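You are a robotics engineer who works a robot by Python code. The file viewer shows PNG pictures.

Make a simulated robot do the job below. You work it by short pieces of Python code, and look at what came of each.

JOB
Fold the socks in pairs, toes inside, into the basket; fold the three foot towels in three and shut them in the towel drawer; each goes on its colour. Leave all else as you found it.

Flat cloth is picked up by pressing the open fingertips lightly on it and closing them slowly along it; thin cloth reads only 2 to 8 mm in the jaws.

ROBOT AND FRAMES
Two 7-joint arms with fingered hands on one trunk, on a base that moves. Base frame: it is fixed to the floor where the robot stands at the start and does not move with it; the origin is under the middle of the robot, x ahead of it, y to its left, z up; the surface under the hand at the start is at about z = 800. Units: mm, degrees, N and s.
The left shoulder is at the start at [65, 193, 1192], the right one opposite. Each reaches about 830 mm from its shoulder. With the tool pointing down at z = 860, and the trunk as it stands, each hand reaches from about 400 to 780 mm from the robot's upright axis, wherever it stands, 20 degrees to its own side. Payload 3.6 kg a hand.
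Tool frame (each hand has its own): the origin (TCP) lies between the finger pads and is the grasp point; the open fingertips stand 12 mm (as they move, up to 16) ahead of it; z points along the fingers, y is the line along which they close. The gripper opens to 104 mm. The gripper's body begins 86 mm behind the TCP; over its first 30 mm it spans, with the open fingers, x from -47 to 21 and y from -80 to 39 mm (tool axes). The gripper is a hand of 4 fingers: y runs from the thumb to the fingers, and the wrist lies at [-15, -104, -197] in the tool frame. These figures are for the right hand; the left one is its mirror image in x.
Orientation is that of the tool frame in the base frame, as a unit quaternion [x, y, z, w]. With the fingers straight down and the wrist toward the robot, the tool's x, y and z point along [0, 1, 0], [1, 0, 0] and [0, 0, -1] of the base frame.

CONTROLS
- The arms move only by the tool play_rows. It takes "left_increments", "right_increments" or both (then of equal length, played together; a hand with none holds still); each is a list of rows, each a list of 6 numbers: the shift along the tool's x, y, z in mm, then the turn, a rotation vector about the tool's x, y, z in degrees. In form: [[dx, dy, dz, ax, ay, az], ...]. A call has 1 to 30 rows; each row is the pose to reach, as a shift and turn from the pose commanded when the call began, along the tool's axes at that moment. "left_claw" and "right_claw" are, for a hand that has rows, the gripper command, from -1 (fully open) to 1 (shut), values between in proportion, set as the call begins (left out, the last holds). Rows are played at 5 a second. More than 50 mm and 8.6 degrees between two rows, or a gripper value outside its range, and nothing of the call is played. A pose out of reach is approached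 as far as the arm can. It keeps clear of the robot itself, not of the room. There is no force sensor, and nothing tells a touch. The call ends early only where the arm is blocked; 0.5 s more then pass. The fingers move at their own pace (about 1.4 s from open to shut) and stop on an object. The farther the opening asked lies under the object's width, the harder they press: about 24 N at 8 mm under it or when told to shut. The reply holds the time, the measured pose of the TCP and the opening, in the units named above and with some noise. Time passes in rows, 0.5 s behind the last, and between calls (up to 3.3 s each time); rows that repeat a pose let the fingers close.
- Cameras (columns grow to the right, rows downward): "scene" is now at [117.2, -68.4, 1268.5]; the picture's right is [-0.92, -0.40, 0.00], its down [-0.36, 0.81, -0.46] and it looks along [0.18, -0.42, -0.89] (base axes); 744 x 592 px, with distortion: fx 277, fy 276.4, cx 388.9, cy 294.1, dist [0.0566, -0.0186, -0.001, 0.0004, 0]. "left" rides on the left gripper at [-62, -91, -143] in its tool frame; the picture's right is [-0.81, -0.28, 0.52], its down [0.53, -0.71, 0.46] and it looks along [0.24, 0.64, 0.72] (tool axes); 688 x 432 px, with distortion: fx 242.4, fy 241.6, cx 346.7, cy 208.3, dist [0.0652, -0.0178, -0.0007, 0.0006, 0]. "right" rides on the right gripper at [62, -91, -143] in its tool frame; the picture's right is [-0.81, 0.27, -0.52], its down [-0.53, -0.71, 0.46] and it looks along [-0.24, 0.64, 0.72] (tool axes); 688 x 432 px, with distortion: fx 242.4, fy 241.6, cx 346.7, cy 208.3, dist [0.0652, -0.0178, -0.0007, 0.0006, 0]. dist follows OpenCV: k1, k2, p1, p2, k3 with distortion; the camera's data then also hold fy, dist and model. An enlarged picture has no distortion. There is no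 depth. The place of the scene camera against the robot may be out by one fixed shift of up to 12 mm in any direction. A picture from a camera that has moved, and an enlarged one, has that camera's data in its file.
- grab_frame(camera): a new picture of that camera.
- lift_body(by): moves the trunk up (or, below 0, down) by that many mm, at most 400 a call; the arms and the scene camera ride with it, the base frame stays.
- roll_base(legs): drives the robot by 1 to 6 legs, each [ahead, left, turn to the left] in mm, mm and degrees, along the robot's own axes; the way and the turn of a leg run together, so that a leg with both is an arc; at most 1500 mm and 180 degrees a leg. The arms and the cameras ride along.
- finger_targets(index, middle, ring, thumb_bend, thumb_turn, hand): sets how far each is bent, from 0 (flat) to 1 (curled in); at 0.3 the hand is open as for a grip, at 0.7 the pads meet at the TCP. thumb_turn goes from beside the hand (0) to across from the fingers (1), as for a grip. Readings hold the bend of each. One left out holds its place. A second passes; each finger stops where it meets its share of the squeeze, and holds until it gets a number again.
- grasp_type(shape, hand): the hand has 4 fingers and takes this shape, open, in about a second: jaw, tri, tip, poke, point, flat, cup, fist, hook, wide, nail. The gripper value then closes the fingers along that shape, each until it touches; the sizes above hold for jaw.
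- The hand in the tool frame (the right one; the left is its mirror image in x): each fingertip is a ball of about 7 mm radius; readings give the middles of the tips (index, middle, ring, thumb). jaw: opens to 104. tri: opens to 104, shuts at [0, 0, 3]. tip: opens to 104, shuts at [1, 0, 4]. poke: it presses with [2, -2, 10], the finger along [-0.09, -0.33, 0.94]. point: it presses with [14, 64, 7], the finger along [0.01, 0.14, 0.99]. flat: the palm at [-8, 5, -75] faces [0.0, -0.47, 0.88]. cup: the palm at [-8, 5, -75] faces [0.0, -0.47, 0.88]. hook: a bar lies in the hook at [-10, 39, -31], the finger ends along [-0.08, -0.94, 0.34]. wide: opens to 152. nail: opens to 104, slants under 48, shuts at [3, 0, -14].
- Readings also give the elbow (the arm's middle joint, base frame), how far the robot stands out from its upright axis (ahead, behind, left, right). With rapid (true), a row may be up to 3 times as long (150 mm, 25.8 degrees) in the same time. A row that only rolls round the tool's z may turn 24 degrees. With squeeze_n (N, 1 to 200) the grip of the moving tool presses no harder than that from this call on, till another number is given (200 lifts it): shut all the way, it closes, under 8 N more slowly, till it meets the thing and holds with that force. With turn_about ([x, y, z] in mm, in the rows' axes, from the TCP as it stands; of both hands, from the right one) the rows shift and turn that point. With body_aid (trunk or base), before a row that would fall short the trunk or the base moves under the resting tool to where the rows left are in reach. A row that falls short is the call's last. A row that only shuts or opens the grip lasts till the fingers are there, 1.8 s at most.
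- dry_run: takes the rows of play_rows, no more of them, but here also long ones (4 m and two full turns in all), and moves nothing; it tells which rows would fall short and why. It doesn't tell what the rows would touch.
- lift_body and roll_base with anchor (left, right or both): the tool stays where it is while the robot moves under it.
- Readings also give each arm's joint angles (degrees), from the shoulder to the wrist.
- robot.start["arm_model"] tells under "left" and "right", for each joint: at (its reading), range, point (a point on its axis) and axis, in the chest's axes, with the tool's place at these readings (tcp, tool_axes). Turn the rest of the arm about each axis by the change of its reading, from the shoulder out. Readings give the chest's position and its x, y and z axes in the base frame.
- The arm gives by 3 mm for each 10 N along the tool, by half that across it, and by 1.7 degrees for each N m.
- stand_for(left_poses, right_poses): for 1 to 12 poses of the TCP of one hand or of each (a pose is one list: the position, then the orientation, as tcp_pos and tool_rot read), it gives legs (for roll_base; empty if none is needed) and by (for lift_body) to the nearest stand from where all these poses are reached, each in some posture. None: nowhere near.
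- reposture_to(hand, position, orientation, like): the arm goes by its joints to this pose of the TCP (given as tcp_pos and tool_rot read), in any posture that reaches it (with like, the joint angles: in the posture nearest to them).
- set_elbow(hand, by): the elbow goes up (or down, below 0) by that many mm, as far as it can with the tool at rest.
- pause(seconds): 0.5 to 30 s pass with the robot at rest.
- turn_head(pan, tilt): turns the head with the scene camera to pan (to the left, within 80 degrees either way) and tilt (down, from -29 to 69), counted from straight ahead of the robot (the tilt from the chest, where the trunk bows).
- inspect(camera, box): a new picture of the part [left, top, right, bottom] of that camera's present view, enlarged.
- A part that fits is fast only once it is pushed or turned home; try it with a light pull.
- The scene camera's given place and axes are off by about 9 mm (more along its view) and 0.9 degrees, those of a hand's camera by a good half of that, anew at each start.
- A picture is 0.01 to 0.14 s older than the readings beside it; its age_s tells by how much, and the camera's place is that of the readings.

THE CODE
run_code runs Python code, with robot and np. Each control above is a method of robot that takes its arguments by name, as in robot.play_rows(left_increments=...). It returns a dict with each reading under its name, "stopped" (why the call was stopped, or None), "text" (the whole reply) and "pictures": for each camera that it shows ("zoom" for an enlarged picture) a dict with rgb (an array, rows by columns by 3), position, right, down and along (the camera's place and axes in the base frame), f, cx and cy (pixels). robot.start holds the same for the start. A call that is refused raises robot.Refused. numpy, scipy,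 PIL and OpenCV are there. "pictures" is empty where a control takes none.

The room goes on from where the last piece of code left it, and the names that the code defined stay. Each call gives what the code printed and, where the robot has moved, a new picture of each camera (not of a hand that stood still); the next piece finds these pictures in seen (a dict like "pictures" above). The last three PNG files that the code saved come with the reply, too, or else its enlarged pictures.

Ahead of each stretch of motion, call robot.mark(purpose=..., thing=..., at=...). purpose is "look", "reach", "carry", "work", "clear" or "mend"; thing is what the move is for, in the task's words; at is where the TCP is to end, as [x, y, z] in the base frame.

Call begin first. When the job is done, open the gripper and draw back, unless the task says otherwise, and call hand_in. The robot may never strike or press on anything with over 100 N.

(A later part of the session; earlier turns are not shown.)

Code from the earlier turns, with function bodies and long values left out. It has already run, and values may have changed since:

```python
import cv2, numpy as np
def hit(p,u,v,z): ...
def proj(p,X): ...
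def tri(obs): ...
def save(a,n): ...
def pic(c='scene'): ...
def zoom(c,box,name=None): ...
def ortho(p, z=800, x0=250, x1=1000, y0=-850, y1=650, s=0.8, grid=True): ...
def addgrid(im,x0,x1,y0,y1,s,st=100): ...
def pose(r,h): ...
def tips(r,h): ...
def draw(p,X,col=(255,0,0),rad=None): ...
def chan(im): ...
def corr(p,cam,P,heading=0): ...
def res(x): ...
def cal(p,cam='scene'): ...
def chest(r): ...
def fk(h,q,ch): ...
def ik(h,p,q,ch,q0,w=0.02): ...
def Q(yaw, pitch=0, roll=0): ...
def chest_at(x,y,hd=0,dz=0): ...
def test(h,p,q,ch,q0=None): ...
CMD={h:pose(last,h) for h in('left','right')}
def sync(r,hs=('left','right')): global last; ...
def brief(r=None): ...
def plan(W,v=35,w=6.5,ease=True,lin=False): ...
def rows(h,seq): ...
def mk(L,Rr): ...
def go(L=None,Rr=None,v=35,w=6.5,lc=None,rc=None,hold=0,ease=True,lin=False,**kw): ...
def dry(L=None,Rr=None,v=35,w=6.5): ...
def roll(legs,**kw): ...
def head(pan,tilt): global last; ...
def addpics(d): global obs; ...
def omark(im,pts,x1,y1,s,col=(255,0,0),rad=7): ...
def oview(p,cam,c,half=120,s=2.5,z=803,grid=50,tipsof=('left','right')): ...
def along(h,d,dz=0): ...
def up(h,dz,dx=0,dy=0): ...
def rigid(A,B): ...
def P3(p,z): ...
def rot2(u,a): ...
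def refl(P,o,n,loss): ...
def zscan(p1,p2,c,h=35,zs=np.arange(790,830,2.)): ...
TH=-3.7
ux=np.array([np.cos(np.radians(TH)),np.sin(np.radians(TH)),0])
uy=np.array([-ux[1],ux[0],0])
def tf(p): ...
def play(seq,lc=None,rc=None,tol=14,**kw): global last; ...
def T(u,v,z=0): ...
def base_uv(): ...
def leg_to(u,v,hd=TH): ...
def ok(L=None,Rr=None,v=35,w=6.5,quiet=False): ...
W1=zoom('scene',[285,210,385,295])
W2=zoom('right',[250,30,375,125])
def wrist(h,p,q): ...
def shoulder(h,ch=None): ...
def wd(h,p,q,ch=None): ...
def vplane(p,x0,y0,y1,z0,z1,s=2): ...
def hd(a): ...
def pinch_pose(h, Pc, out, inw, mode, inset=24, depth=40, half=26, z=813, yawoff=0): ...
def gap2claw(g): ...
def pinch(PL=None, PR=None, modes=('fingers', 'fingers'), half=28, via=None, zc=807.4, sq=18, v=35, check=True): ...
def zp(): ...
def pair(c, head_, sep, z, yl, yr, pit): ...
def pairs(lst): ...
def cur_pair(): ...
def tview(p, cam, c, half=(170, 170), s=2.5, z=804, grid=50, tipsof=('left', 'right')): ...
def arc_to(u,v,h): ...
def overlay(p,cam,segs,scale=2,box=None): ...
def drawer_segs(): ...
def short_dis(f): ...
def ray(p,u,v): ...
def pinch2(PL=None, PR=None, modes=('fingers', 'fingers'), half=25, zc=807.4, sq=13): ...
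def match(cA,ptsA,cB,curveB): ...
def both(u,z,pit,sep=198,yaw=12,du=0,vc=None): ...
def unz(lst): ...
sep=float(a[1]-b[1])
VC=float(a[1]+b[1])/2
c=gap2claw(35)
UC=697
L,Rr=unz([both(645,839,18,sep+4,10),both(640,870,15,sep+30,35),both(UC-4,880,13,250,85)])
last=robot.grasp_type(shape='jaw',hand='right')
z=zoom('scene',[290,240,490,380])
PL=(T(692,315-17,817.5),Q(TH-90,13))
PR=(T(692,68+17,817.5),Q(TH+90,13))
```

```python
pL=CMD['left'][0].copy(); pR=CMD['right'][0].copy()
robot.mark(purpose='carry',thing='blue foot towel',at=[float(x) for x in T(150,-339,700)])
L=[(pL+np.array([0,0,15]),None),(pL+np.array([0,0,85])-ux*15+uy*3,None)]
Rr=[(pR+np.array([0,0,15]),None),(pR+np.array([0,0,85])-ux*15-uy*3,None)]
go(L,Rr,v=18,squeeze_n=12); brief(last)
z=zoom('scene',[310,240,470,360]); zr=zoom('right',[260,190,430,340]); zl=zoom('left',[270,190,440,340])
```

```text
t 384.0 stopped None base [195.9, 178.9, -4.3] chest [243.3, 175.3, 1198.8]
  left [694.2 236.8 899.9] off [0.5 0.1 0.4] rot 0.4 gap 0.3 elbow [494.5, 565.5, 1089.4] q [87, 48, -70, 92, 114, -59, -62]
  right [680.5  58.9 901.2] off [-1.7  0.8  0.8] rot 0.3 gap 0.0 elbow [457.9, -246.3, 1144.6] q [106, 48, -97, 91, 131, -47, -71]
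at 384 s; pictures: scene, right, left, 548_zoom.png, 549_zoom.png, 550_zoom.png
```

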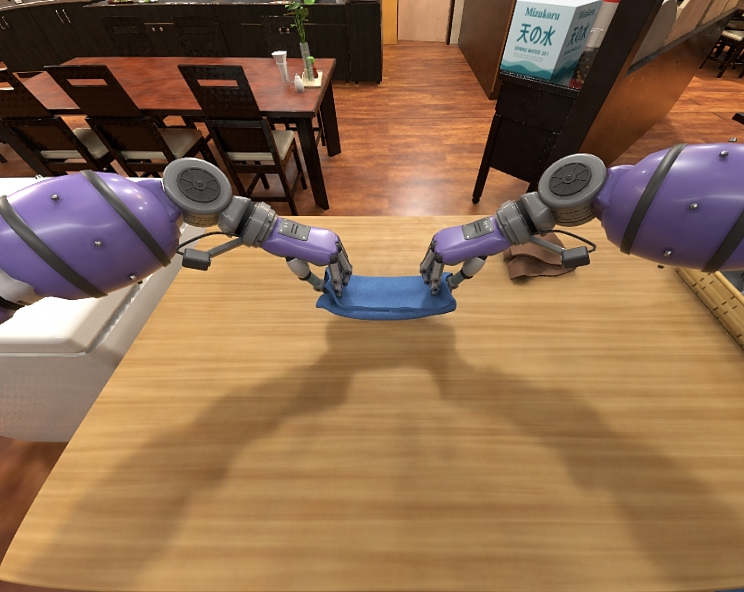

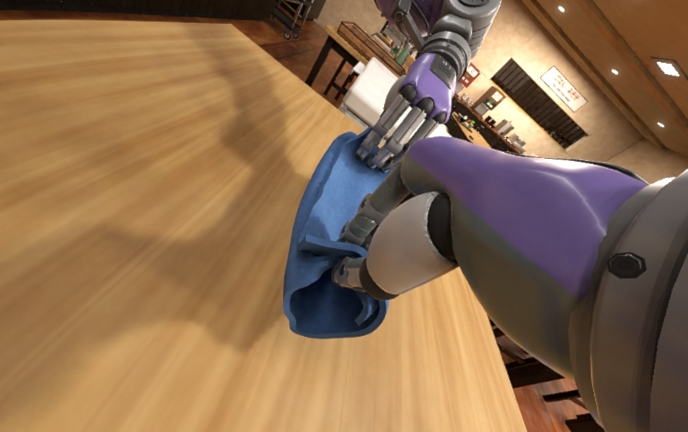

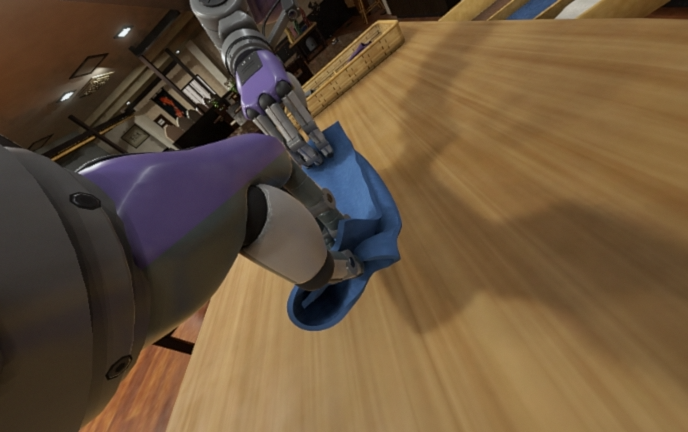

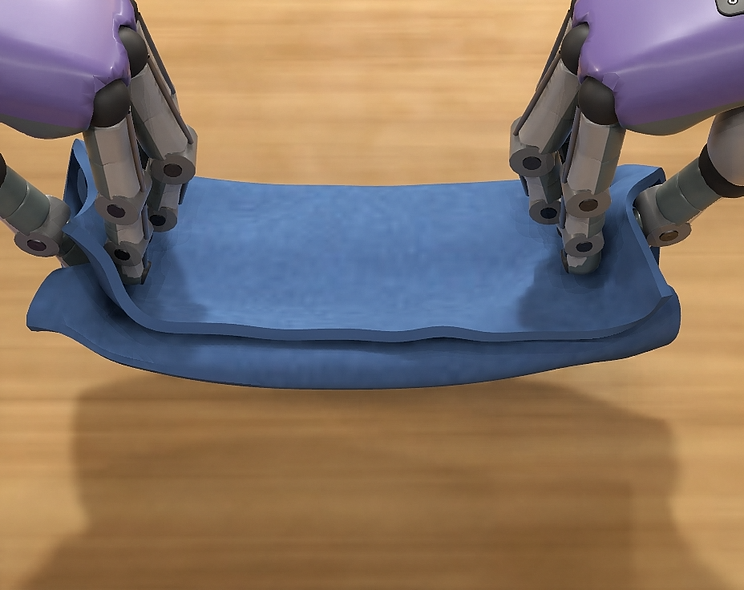

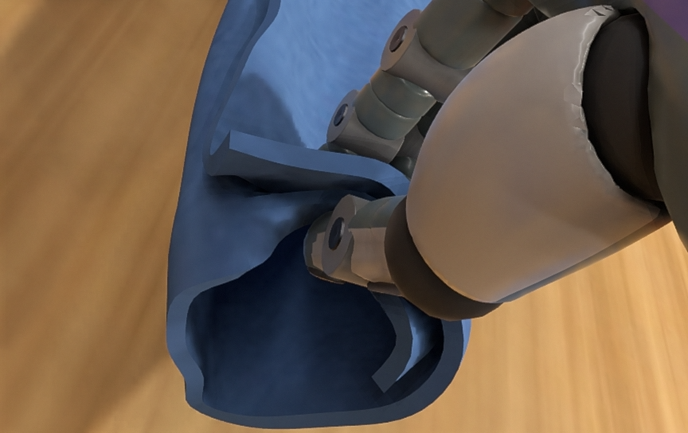

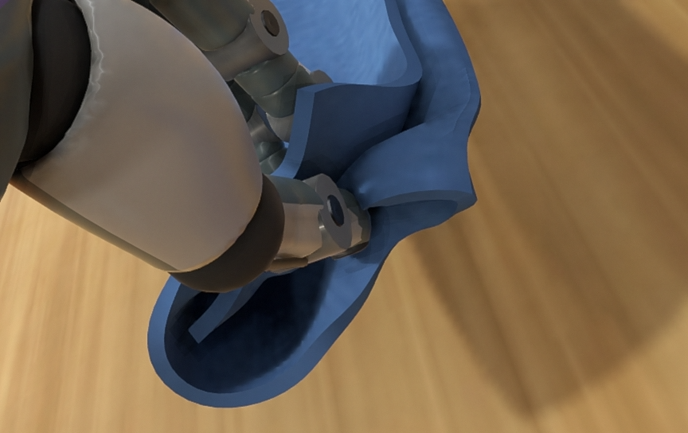

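```python
lg=arc_to(88,122,TH-90); print(lg)
roll([lg]); brief(last); print(base_uv(), tf(CMD['left'][0]), tf(CMD['right'][0]))
ps=pic('scene'); save(overlay(ps,'scene',drawer_segs(),3,(230,220,520,540)),'o1.png')
zr=zoom('right',[260,190,430,360]); save(zr['rgb'],'zr.png')
```

```text
[-20.322991572641374, -129.6051231093601, -89.4]
t 388.4 stopped None base [93.1, 112.9, -93.8] chest [90.6, 66.8, 1198.6]
  left [ 156.7 -382.9  900.7] off [0. 0. 0.] rot 0.0 gap 0.3 elbow [484.4, -181.8, 1085.4] q [87, 48, -70, 92, 114, -58, -62]
  right [ -21.  -373.6  900.5] off [0. 0. 0.] rot 0.0 gap 0.0 elbow [-331.8, -150.4, 1147.4] q [106, 48, -97, 91, 132, -48, -71]
(array([ 86., 119.]), -93.8) [ 181. -372.  901.] [   3. -374.  900.]
at 388 s; pictures: scene, right, left, o1.png, zr.png
```

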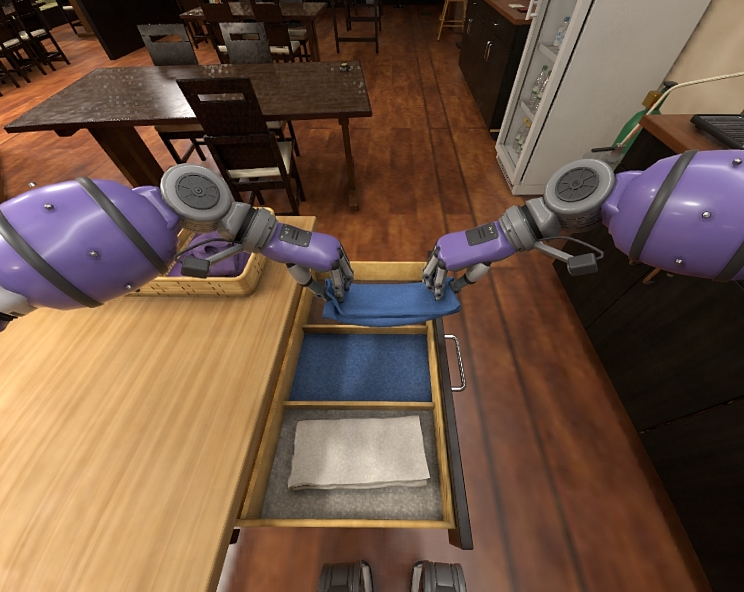

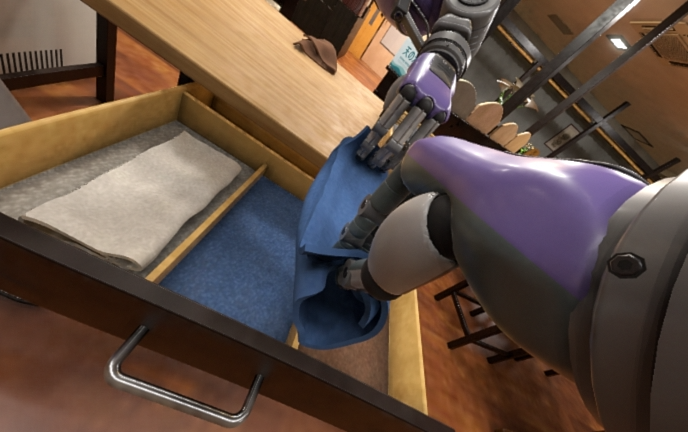

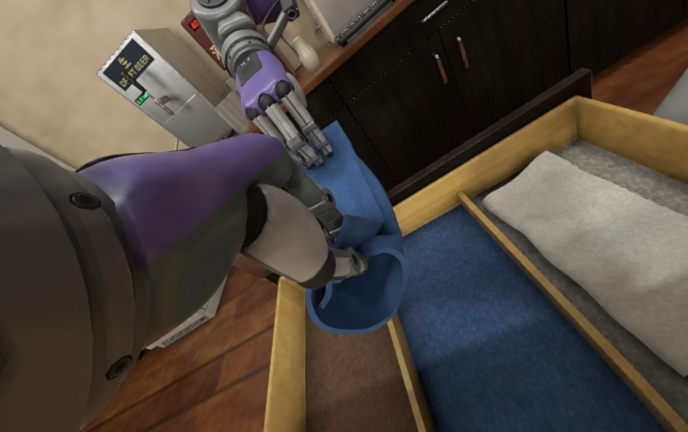

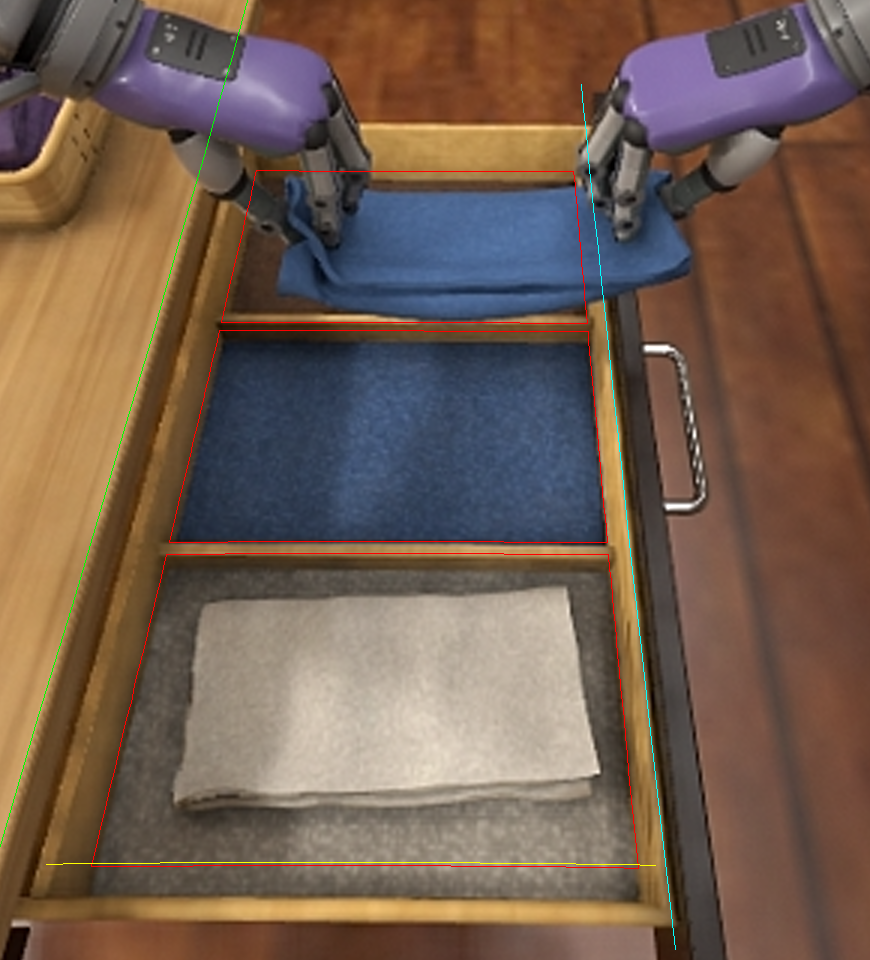

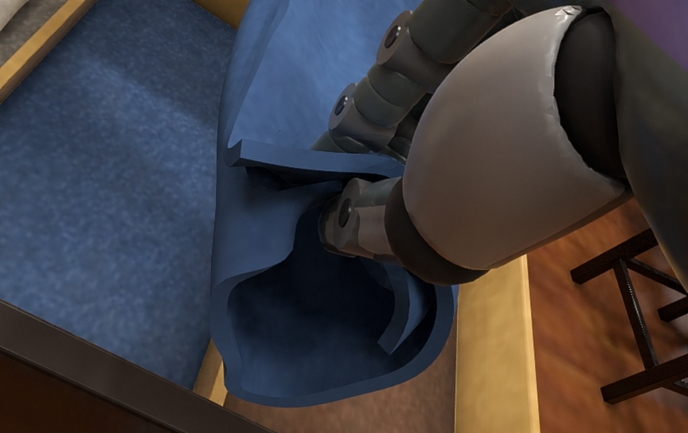

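```python
vc=-333
L=[(T(225,vc-12,855),Q(TH+180,-5)),(T(238,vc,780),Q(TH+180,-18)),(T(240,vc,730),Q(TH+180,-21)),(T(242,vc,703),Q(TH+180,-21))]
Rr=[(T(47,vc-12,855),Q(TH,-3)),(T(60,vc,780),Q(TH,-14)),(T(61,vc,730),Q(TH,-18)),(T(60,vc,703),Q(TH,-18))]
assert ok(L,Rr)
go(L,Rr,v=[28,28,22,12]); brief(last)
z=zoom('scene',[270,300,460,430])
```

```text
t 391.3 stopped None base [93.1, 112.9, -93.8] chest [90.3, 67.3, 1198.8]
  left [ 217.6 -348.7  703.7] off [-2.4 -0.8  0.7] rot 0.5 gap 0.3 elbow [440.9, -191.3, 1047.6] q [83, 39, -90, 85, 77, -55, -46]
  right [  41.2 -334.4  704.4] off [2.8 1.8 1.4] rot 0.4 gap 0.0 elbow [-186.7, -228.9, 1108.4] q [104, 16, -125, 80, 96, -33, -30]
at 391 s; pictures: scene, right, left, 558_zoom.png
```

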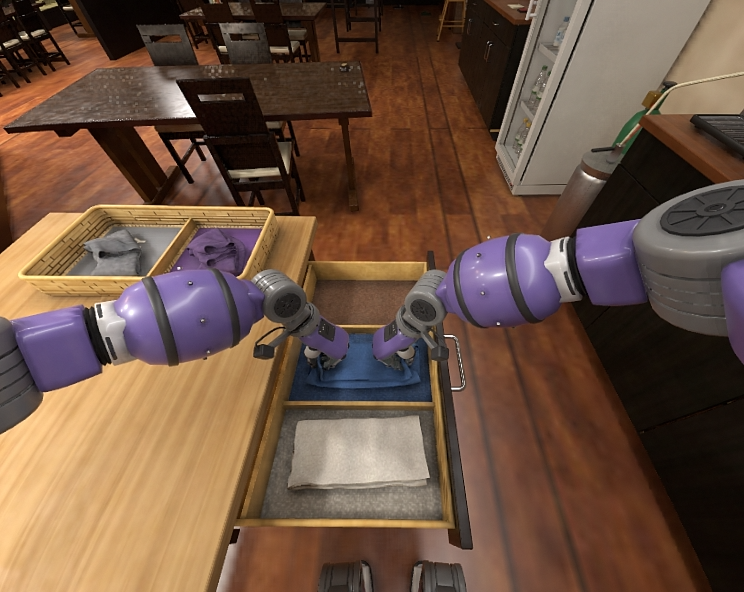

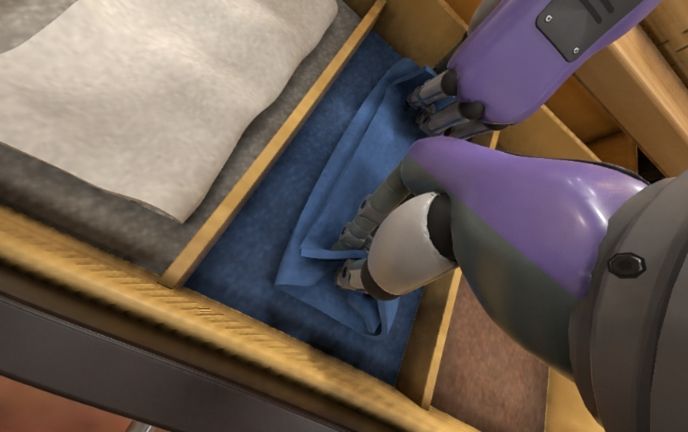

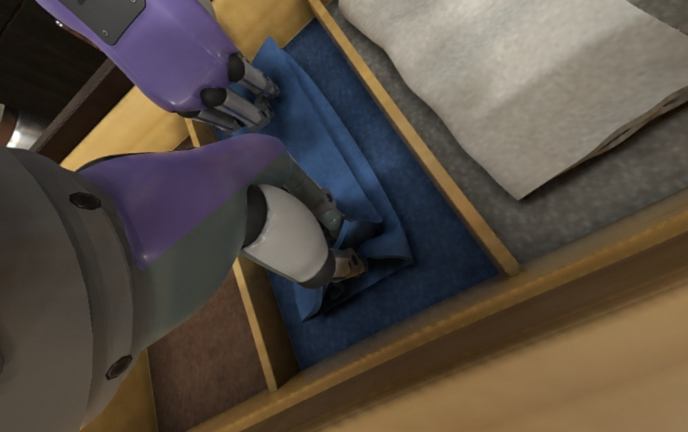

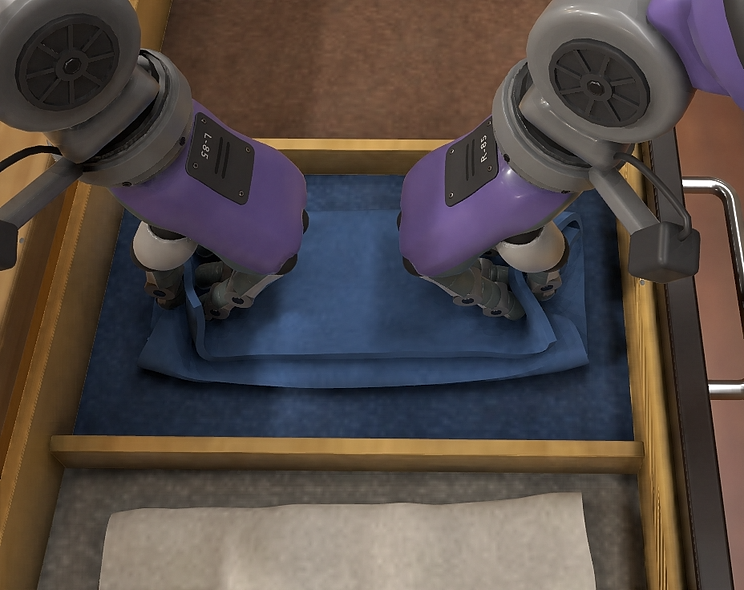

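```python
robot.mark(purpose='clear',thing='blue foot towel',at=[float(x) for x in T(150,vc,900)])
c=gap2claw(30)
go([(T(254,vc,708),None)],[(T(49,vc,708),None)],v=4,ease=False,lc=c,rc=c,hold=1)
L=[(T(254,vc,730),None),(T(240,vc,800),Q(TH+180,-15)),(T(250,vc,930),Q(TH+205,5))]
Rr=[(T(50,vc,730),None),(T(60,vc,800),Q(TH,-12)),(T(-20,vc+10,930),Q(TH-30,5))]
assert ok(L,Rr)
go(L,Rr,v=[16,32,32]); brief(last)
z=zoom('scene',[270,300,460,430])
```

```text
t 395.5 stopped None base [93.1, 112.8, -93.8] chest [90.6, 67.5, 1199.8]
  left [ 229.6 -348.2  929.8] off [ 1.6  0.2 -0.2] rot 0.1 gap 28.7 elbow [551.3, -117.7, 1134.7] q [90, 68, -74, 116, 94, -48, -25]
  right [ -41.4 -320.3  930.9] off [-0.6  0.7  0.9] rot 0.2 gap 28.7 elbow [-363.9, -105.2, 1222.6] q [131, 58, -123, 123, 80, -27, 8]
at 395 s; pictures: scene, right, left, 563_zoom.png
```

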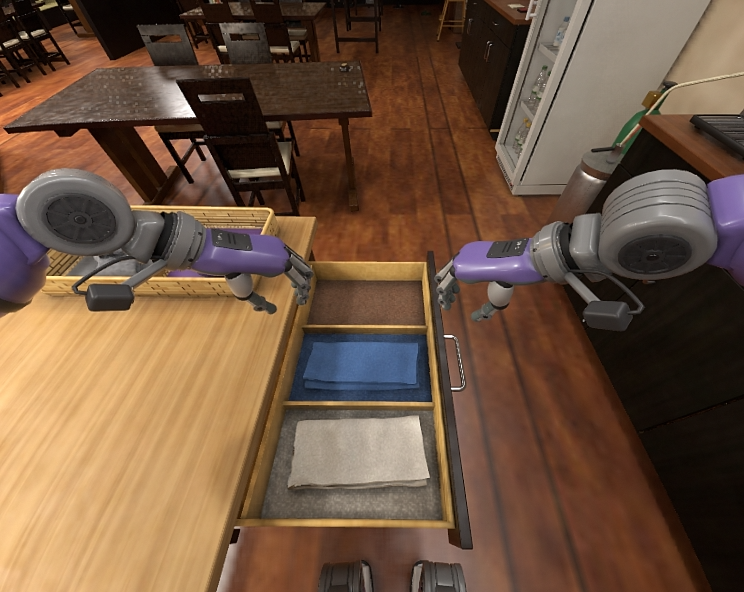

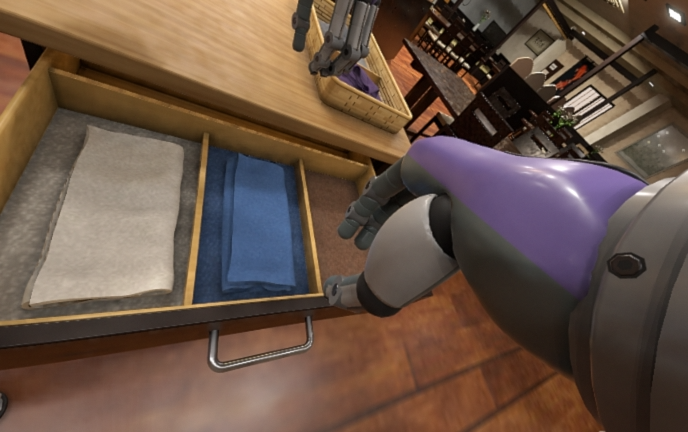

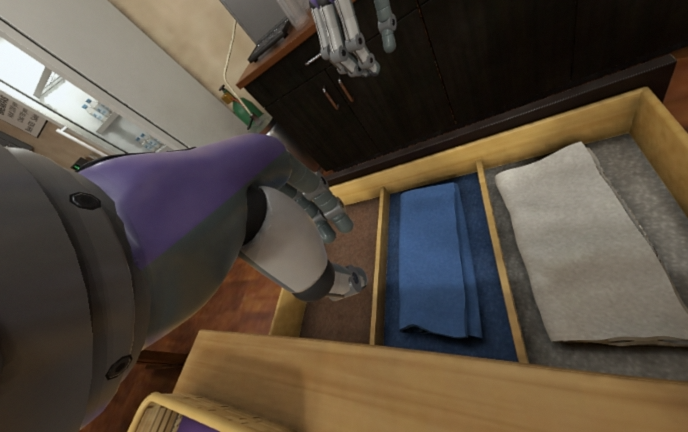

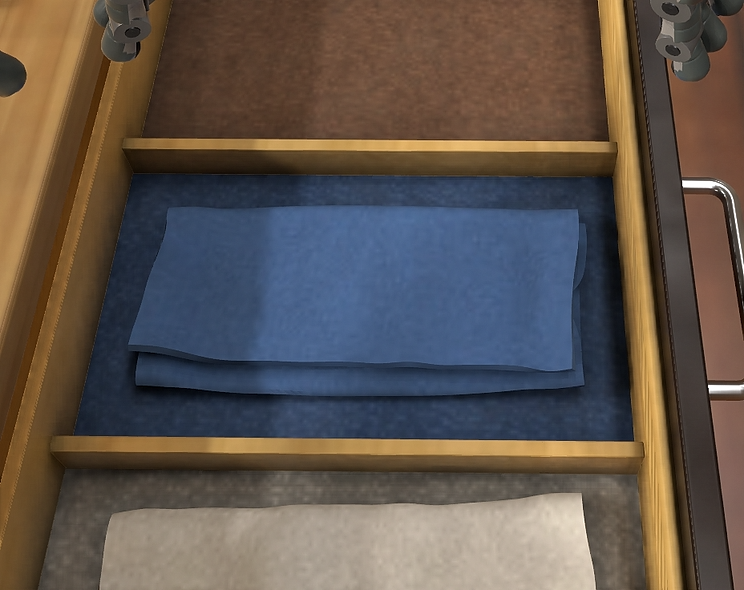

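```python
save(W1['rgb'],'w1.png'); save(W2['rgb'],'w2.png'); save(tview(W1,'scene',(890,-140),(170,170),2.6,804,50),'tv.png')
```

```text
at 395 s; pictures: w1.png, w2.png, tv.png
```

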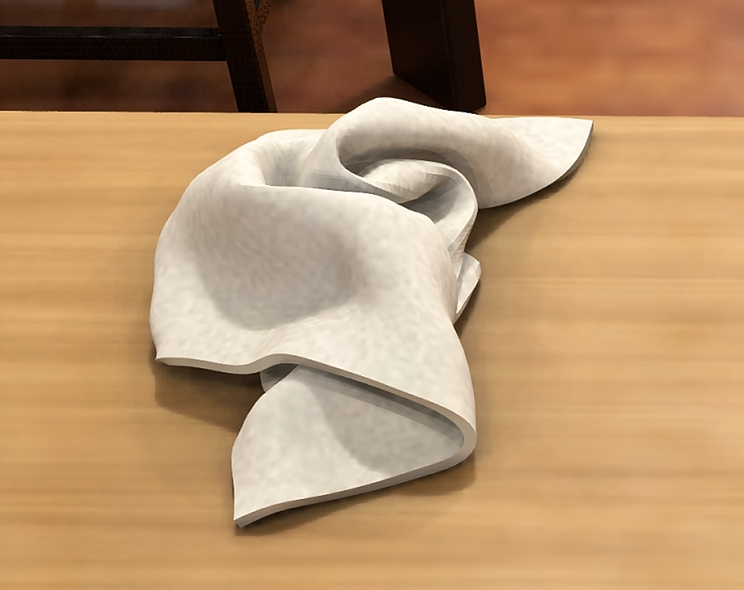

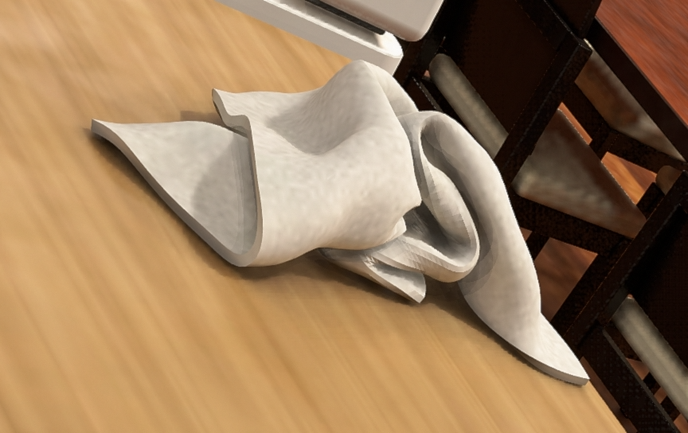

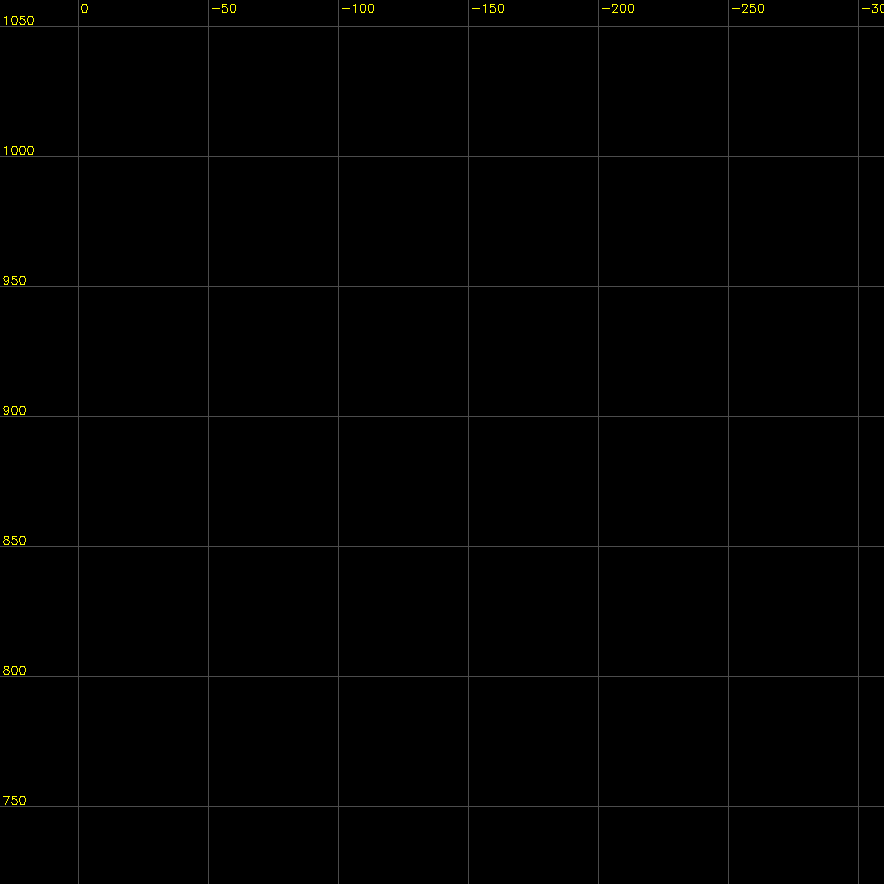

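```python
lg=arc_to(205,165,TH-22); print(lg)
robot.mark(purpose='reach',thing='brown foot towel',at=[860,-180,830])
roll([lg]); brief(last); print(base_uv())
zw1=zoom('scene',[335,190,455,285])
```

```text
[29.881933141029123, 132.62099450044872, 68.1]
t 398.9 stopped None base [214.3, 157.6, -24.4] chest [259.1, 134.4, 1200.4]
  left [696.5 116.5 929.5] off [0. 0. 0.] rot 0.0 gap 28.7 elbow [592.5, 501.4, 1137.2] q [90, 68, -74, 116, 94, -48, -25]
  right [ 575.  -125.7  930.6] off [0. 0. 0.] rot 0.0 gap 28.7 elbow [258.7, -353.7, 1220.5] q [131, 58, -123, 123, 80, -27, 8]
(array([204., 171.]), -24.4)
at 399 s; pictures: scene, right, left, 566_zoom.png
```

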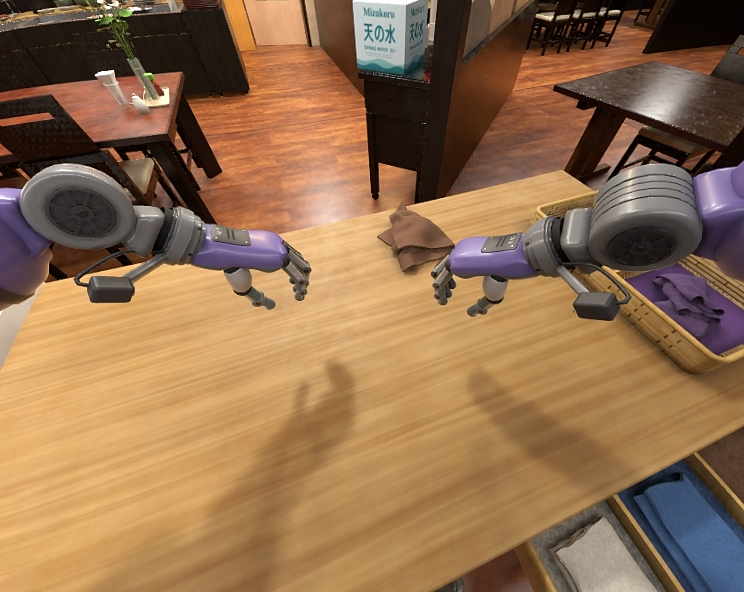

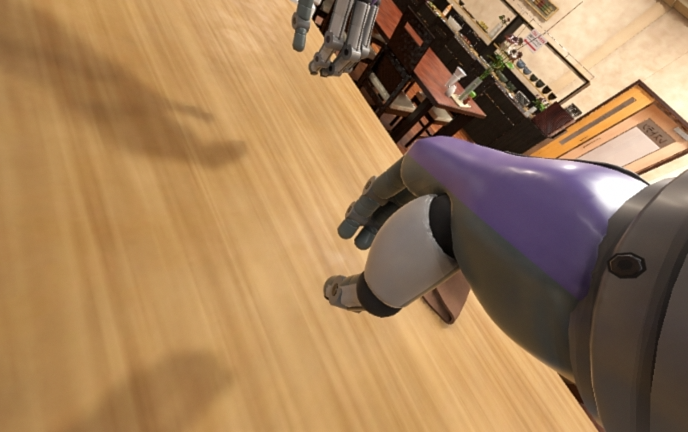

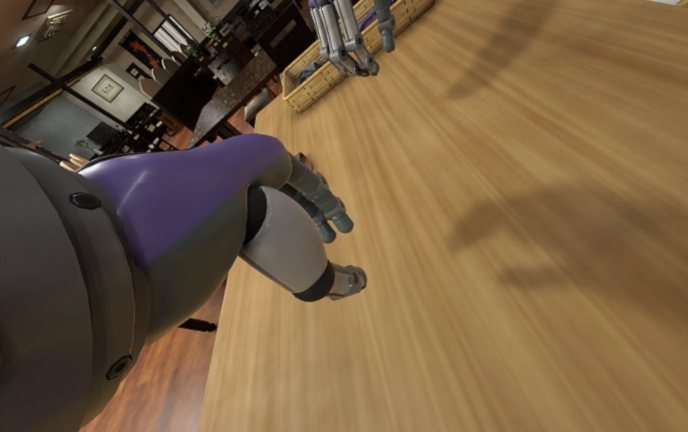

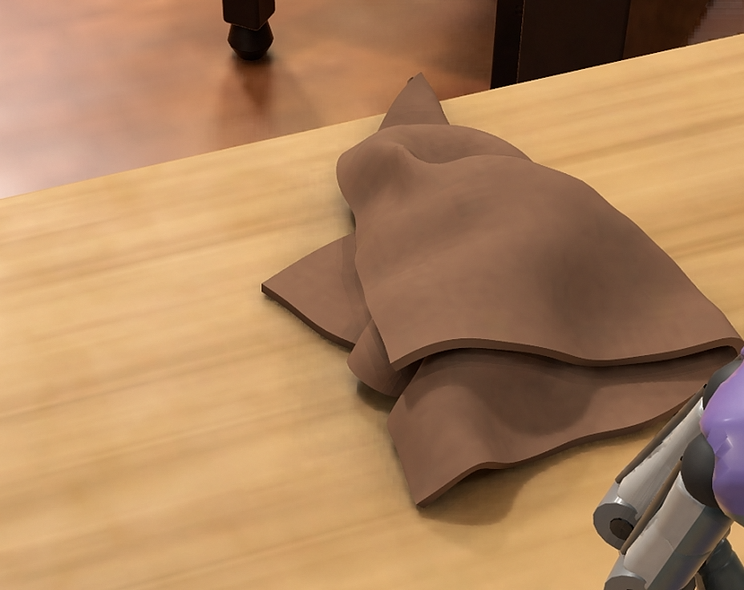

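```python
zw2=zoom('scene',[370,195,470,280]); cw1=cal(zw1,'scene'); cw2=cal(zw2,'scene')
pr=pic('right'); zwr=zoom('right',[400,265,490,335]); 
for nm,a,z_ in [('P2',(418,503),804),('hump',(490,463),815),('m',(580,438),804),('fold',(742,352),806),('t1',(600,362),815),('t2',(460,341),835),('P1',(392,363),830),('P3',(262,286),804),('P4',(420,75),804)]:
    print(nm,np.round(hit(cw1,*a,z_)))
save(zw2['rgb'],'a.png'); save(zwr['rgb'],'b.png'); save(oview(zw1,'scene',(880,-190),(160,160),2.8,804,50),'ov.png')
```

```text
P2 [ 771. -130.  804.]
hump [ 769. -158.  815.]
m [ 776. -201.  804.]
fold [ 790. -283.  806.]
t1 [ 800. -222.  815.]
t2 [ 814. -167.  835.]
P1 [ 818. -141.  830.]
P3 [ 909. -125.  804.]
P4 [1017. -250.  804.]
at 399 s; pictures: a.png, b.png, ov.png
```

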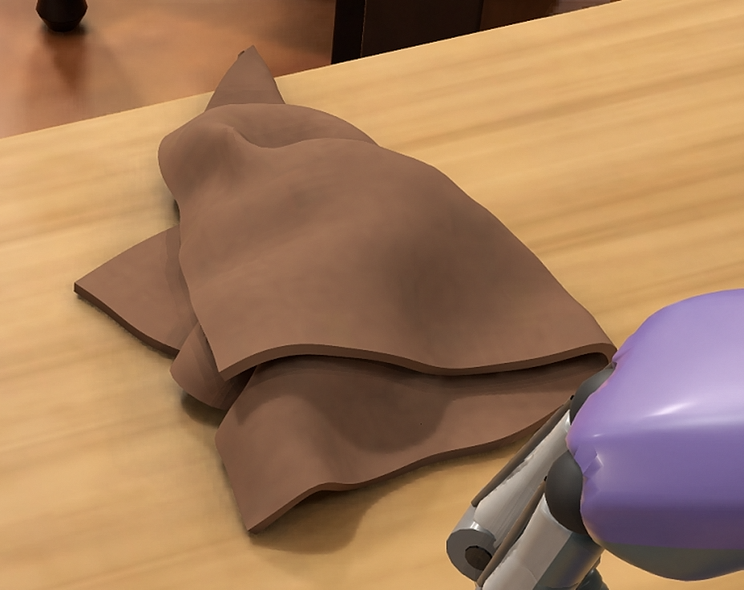

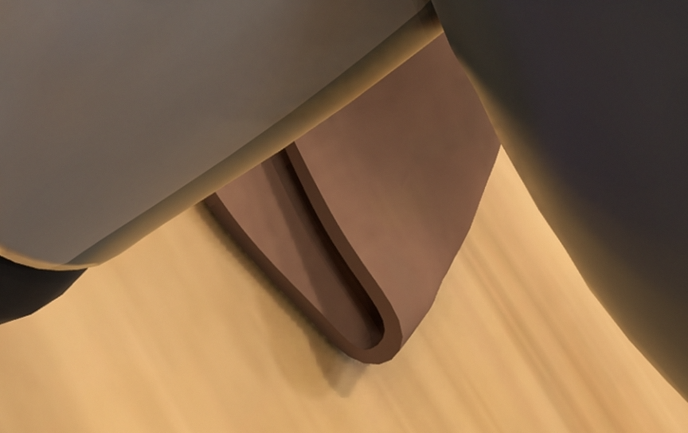

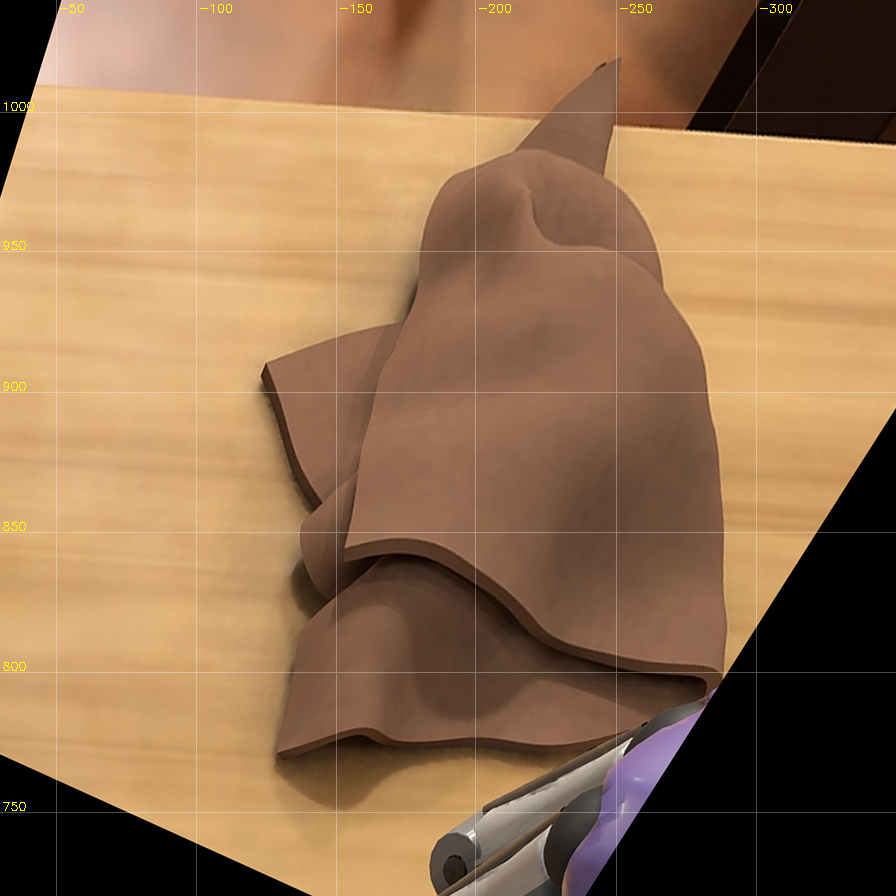

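```python
robot.mark(purpose='reach',thing='brown foot towel (corner)',at=[838,-162,835])
last=robot.grasp_type(shape='tip',hand='right')
qR=Q(-20,30); hov=np.array([785,-160,890.])
Rr=[(np.array([690,-150,915.]),Q(5,20)),(hov,qR)]
print(wd('right',hov,qR),wd('right',np.array([838,-162,835.]),qR))
assert ok(None,Rr+[(np.array([838,-162,835.]),qR)])
go(None,Rr,v=35,w=7,rc=gap2claw(36)); brief(last)
zr=zoom('right',[150,190,400,400]); zs=zoom('scene',[370,195,470,280])
```

```text
451 522
t 402.3 stopped None base [214.3, 157.7, -24.3] chest [257.2, 135.1, 1199.8]
  left [697.2 116.  930.4] off [ 0.7 -0.5  0.9] rot 0.2 gap 28.7 elbow [592.5, 501.4, 1137.2] q [90, 68, -74, 116, 94, -48, -25]
  right [ 785.6 -159.2  889.8] off [ 0.6  0.8 -0.2] rot 0.3 gap 35.8 elbow [369.6, -272.9, 1065.3] q [89, 30, -87, 94, -3, -60, 87]
at 402 s; pictures: scene, right, 574_zoom.png, 575_zoom.png
```

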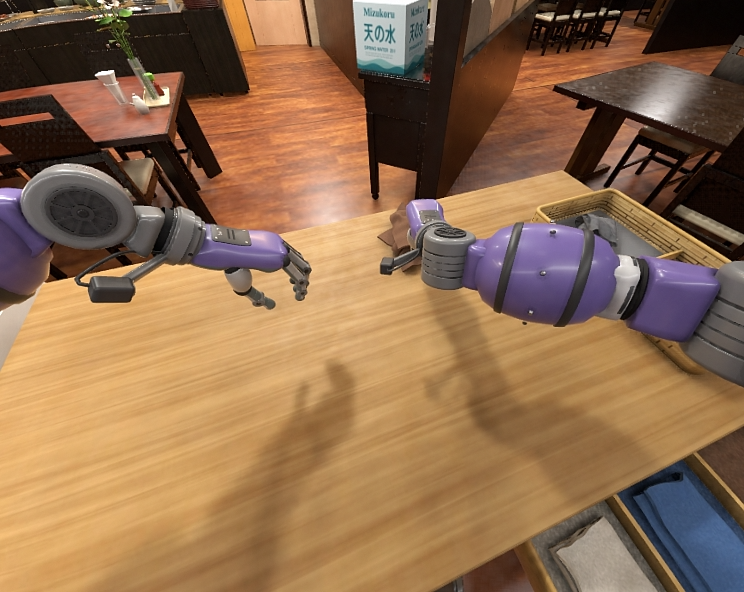

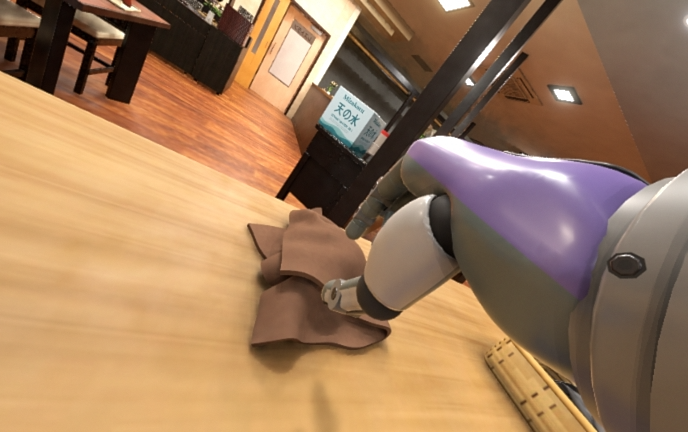

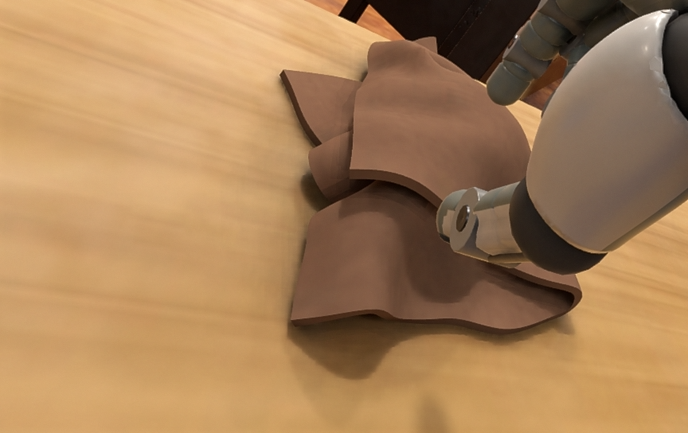

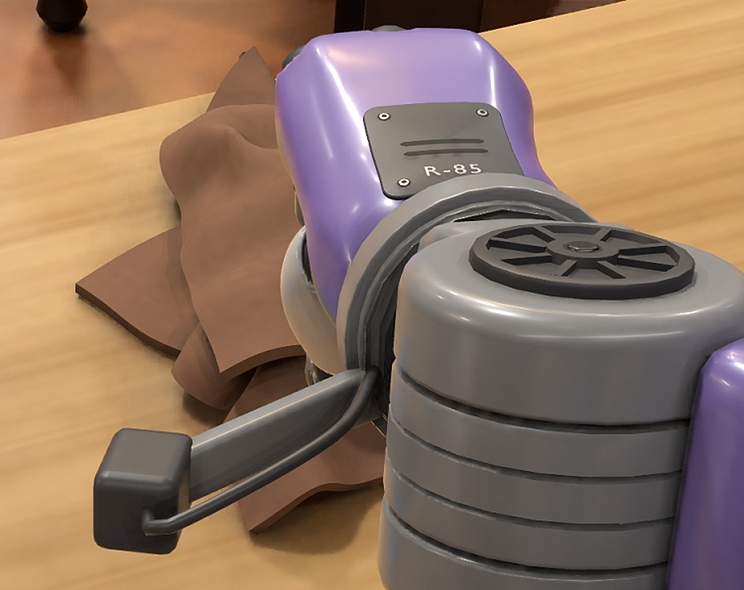

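```python
zr=zoom('right',[235,200,345,300]); save(zr['rgb'],'a.png'); crw=cal(zr,'right')
zr0=zoom('right',[150,190,400,400]); cr0=cal(zr0,'right')
for nm,a,b in [('P1',(351,170),(220,373)),('P2',(291,321),(249,530)),('P3',(283,71),(75,284)),('P4',(434,37),(253,46)),('hump',(380,311),(325,484)),('loop',(309,155),(170,370)),('k2',(315,213),(216,438))]:
    print(nm,tri([(cr0,*a),(cw2,*b)]))
e=match(cr0,[(351,170),(380,170),(410,180),(438,198)],cw2,[(220,373),(250,358),(290,345),(330,346),(380,353),(420,364),(460,370),(520,365)])
l=match(cr0,[(352,140),(355,110),(360,85),(368,60)],cw2,[(220,373),(200,320),(185,275),(180,240),(178,210),(163,180),(159,150)])
l2=match(cr0,[(300,270),(305,240),(315,213),(345,197),(372,184)],cw2,[(249,530),(232,485),(216,438),(235,400),(258,368)])
```

```text
P1 (array([ 796.625, -129.443,  852.873]), [0.6922837564619031, 0.6922837564619735])
P2 (array([ 778.462, -134.318,  795.999]), [1.1018853018276658, 1.1018853018275803])
P3 (array([ 901.307, -122.861,  811.423]), [0.8755704849850562, 0.8755704849850463])
P4 (array([ 995.194, -238.636,  821.742]), [0.5720145419916891, 0.5720145419917213])
hump (array([ 770.254, -156.814,  816.895]), [1.3718148792229352, 1.3718148792231364])
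loop (array([ 830.252, -128.373,  825.774]), [0.5391326601622424, 0.5391326601623151])
k2 (array([ 795.999, -128.098,  827.899]), [2.407331322710735, 2.407331322710629])
(351, 170) [220. 373.] [ 796.6 -129.4  852.9] 0.69
(380, 170) [226. 370.] [ 764.1 -116.   885.7] 0.03
(410, 180) [273. 351.] [ 785.8 -142.8  865.5] 0.04
(438, 198) [321. 346.] [ 793.  -164.2  853.9] 0.06
(352, 140) [204. 331.] [ 828.1 -139.6  840.6] 0.22
(355, 110) [190. 291.] [ 851.7 -145.2  837.9] 0.0
(360, 85) [180. 240.] [ 893.5 -160.4  824.2] 0.02
(368, 60) [169. 193.] [ 916.2 -166.5  827.3] 0.02
(300, 270) [230. 478.] [ 783.1 -128.   818. ] 0.09
(305, 240) [221. 451.] [ 797.4 -131.4  815.7] 0.1
(315, 213) [224. 422.] [ 843.5 -155.5  779.6] 0.01
(345, 197) [245. 386.] [ 842.  -162.7  795.4] 0.1
(372, 184) [258. 368.] [ 815.3 -152.8  831.1] 0.88
at 402 s; pictures: a.png
```

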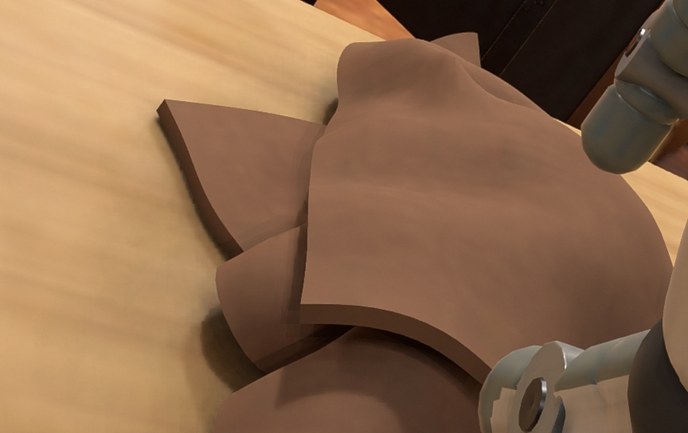

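```python
X=np.array([805,-135,842.]); d0=X-np.array(cr0['position']); d0/=np.linalg.norm(d0)
for k,p_ in list(globals().items()):
    if isinstance(p_,dict) and 'rgb' in p_ and 'position' in p_:
        d=X-np.array(p_['position']); dist=np.linalg.norm(d); d/=dist
        if d@np.array(p_['along'])<0.3: continue
        uv=np.array(proj(p_,X)).ravel(); H_,W_=p_['rgb'].shape[:2]
        if 0<uv[0]<W_ and 0<uv[1]<H_: print(k,np.round(p_['position']),uv.round(),'mm/px',round(dist/p_['f'],2),'angle',round(np.degrees(np.arccos(d@d0)),1))
```

```text
A0 [ 196.    0. 1314.] [438. 307.] mm/px 2.82 angle 15.2
z1 [ 196.    0. 1314.] [553. 312.] mm/px 1.19 angle 15.2
A2 [ 169.  -38. 1284.] [319. 212.] mm/px 2.82 angle 18.9
Z3 [ 169.  -38. 1284.] [174.  29.] mm/px 1.14 angle 18.9
B0 [ 208.  137. 1284.] [496. 216.] mm/px 2.86 angle 7.5
G1pic [ 208.  137. 1284.] [496. 216.] mm/px 2.86 angle 7.5
cB [ 217.  135. 1273.] [499. 216.] mm/px 2.81 angle 7.6
cA0 [ 207.   -2. 1307.] [440. 309.] mm/px 2.78 angle 15.1
cz [ 382.  163. 1272.] [707. 498.] mm/px 0.88 angle 2.9
D2 [-264. -281.  921.] [559.  56.] mm/px 2.24 angle 49.7
pr [ 453. -134. 1064.] [415. 227.] mm/px 1.72 angle 26.4
zr [664. -49. 967.] [316. 297.] mm/px 0.2 angle 1.5
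zw1 [ 377.   80. 1284.] [387. 365.] mm/px 0.38 angle 5.5
zw2 [ 377.   80. 1284.] [216. 374.] mm/px 0.34 angle 5.5
cw1 [ 384.   75. 1273.] [393. 366.] mm/px 0.37 angle 5.5
cw2 [ 384.   75. 1273.] [222. 376.] mm/px 0.33 angle 5.5
zs [ 377.   81. 1284.] [218. 375.] mm/px 0.34 angle 5.4
crw [671. -52. 968.] [298. 323.] mm/px 0.19 angle 0.0
zr0 [664. -49. 967.] [357. 166.] mm/px 0.4 angle 1.5
cr0 [671. -52. 968.] [348. 178.] mm/px 0.39 angle 0.0
at 402 s; pictures: none, as the robot has not moved
```

```python
robot.mark(purpose='reach',thing='brown foot towel (second corner)',at=[840,0,910])
last=robot.grasp_type(shape='tip',hand='left')
L=[(np.array([840,0,915.]),Q(-70,20))]
assert ok(L,None)
go(L,None,v=35,lc=gap2claw(36)); brief(last)
pl=pic('left'); cl=cal(pl,'left'); uv=np.array(proj(cl,X)).ravel(); print(uv)
zl=zoom('left',[int(uv[0]-90),int(uv[1]-75),int(uv[0]+90),int(uv[1]+75)])
```

```text
t 405.1 stopped None base [214.3, 157.7, -24.3] chest [257.9, 134.3, 1200.2]
  left [840.2  -0.3 916.1] off [ 0.2 -0.3  1.1] rot 0.4 gap 36.6 elbow [634.5, 399.2, 1094.1] q [89, 45, -71, 84, 87, -32, -18]
  right [ 785.5 -158.8  889.8] off [ 0.5  1.2 -0.2] rot 0.3 gap 35.8 elbow [376.1, -275.5, 1066.2] q [90, 30, -89, 94, -3, -60, 88]
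[424.565 190.014]
at 405 s; pictures: scene, left, 583_zoom.png
```

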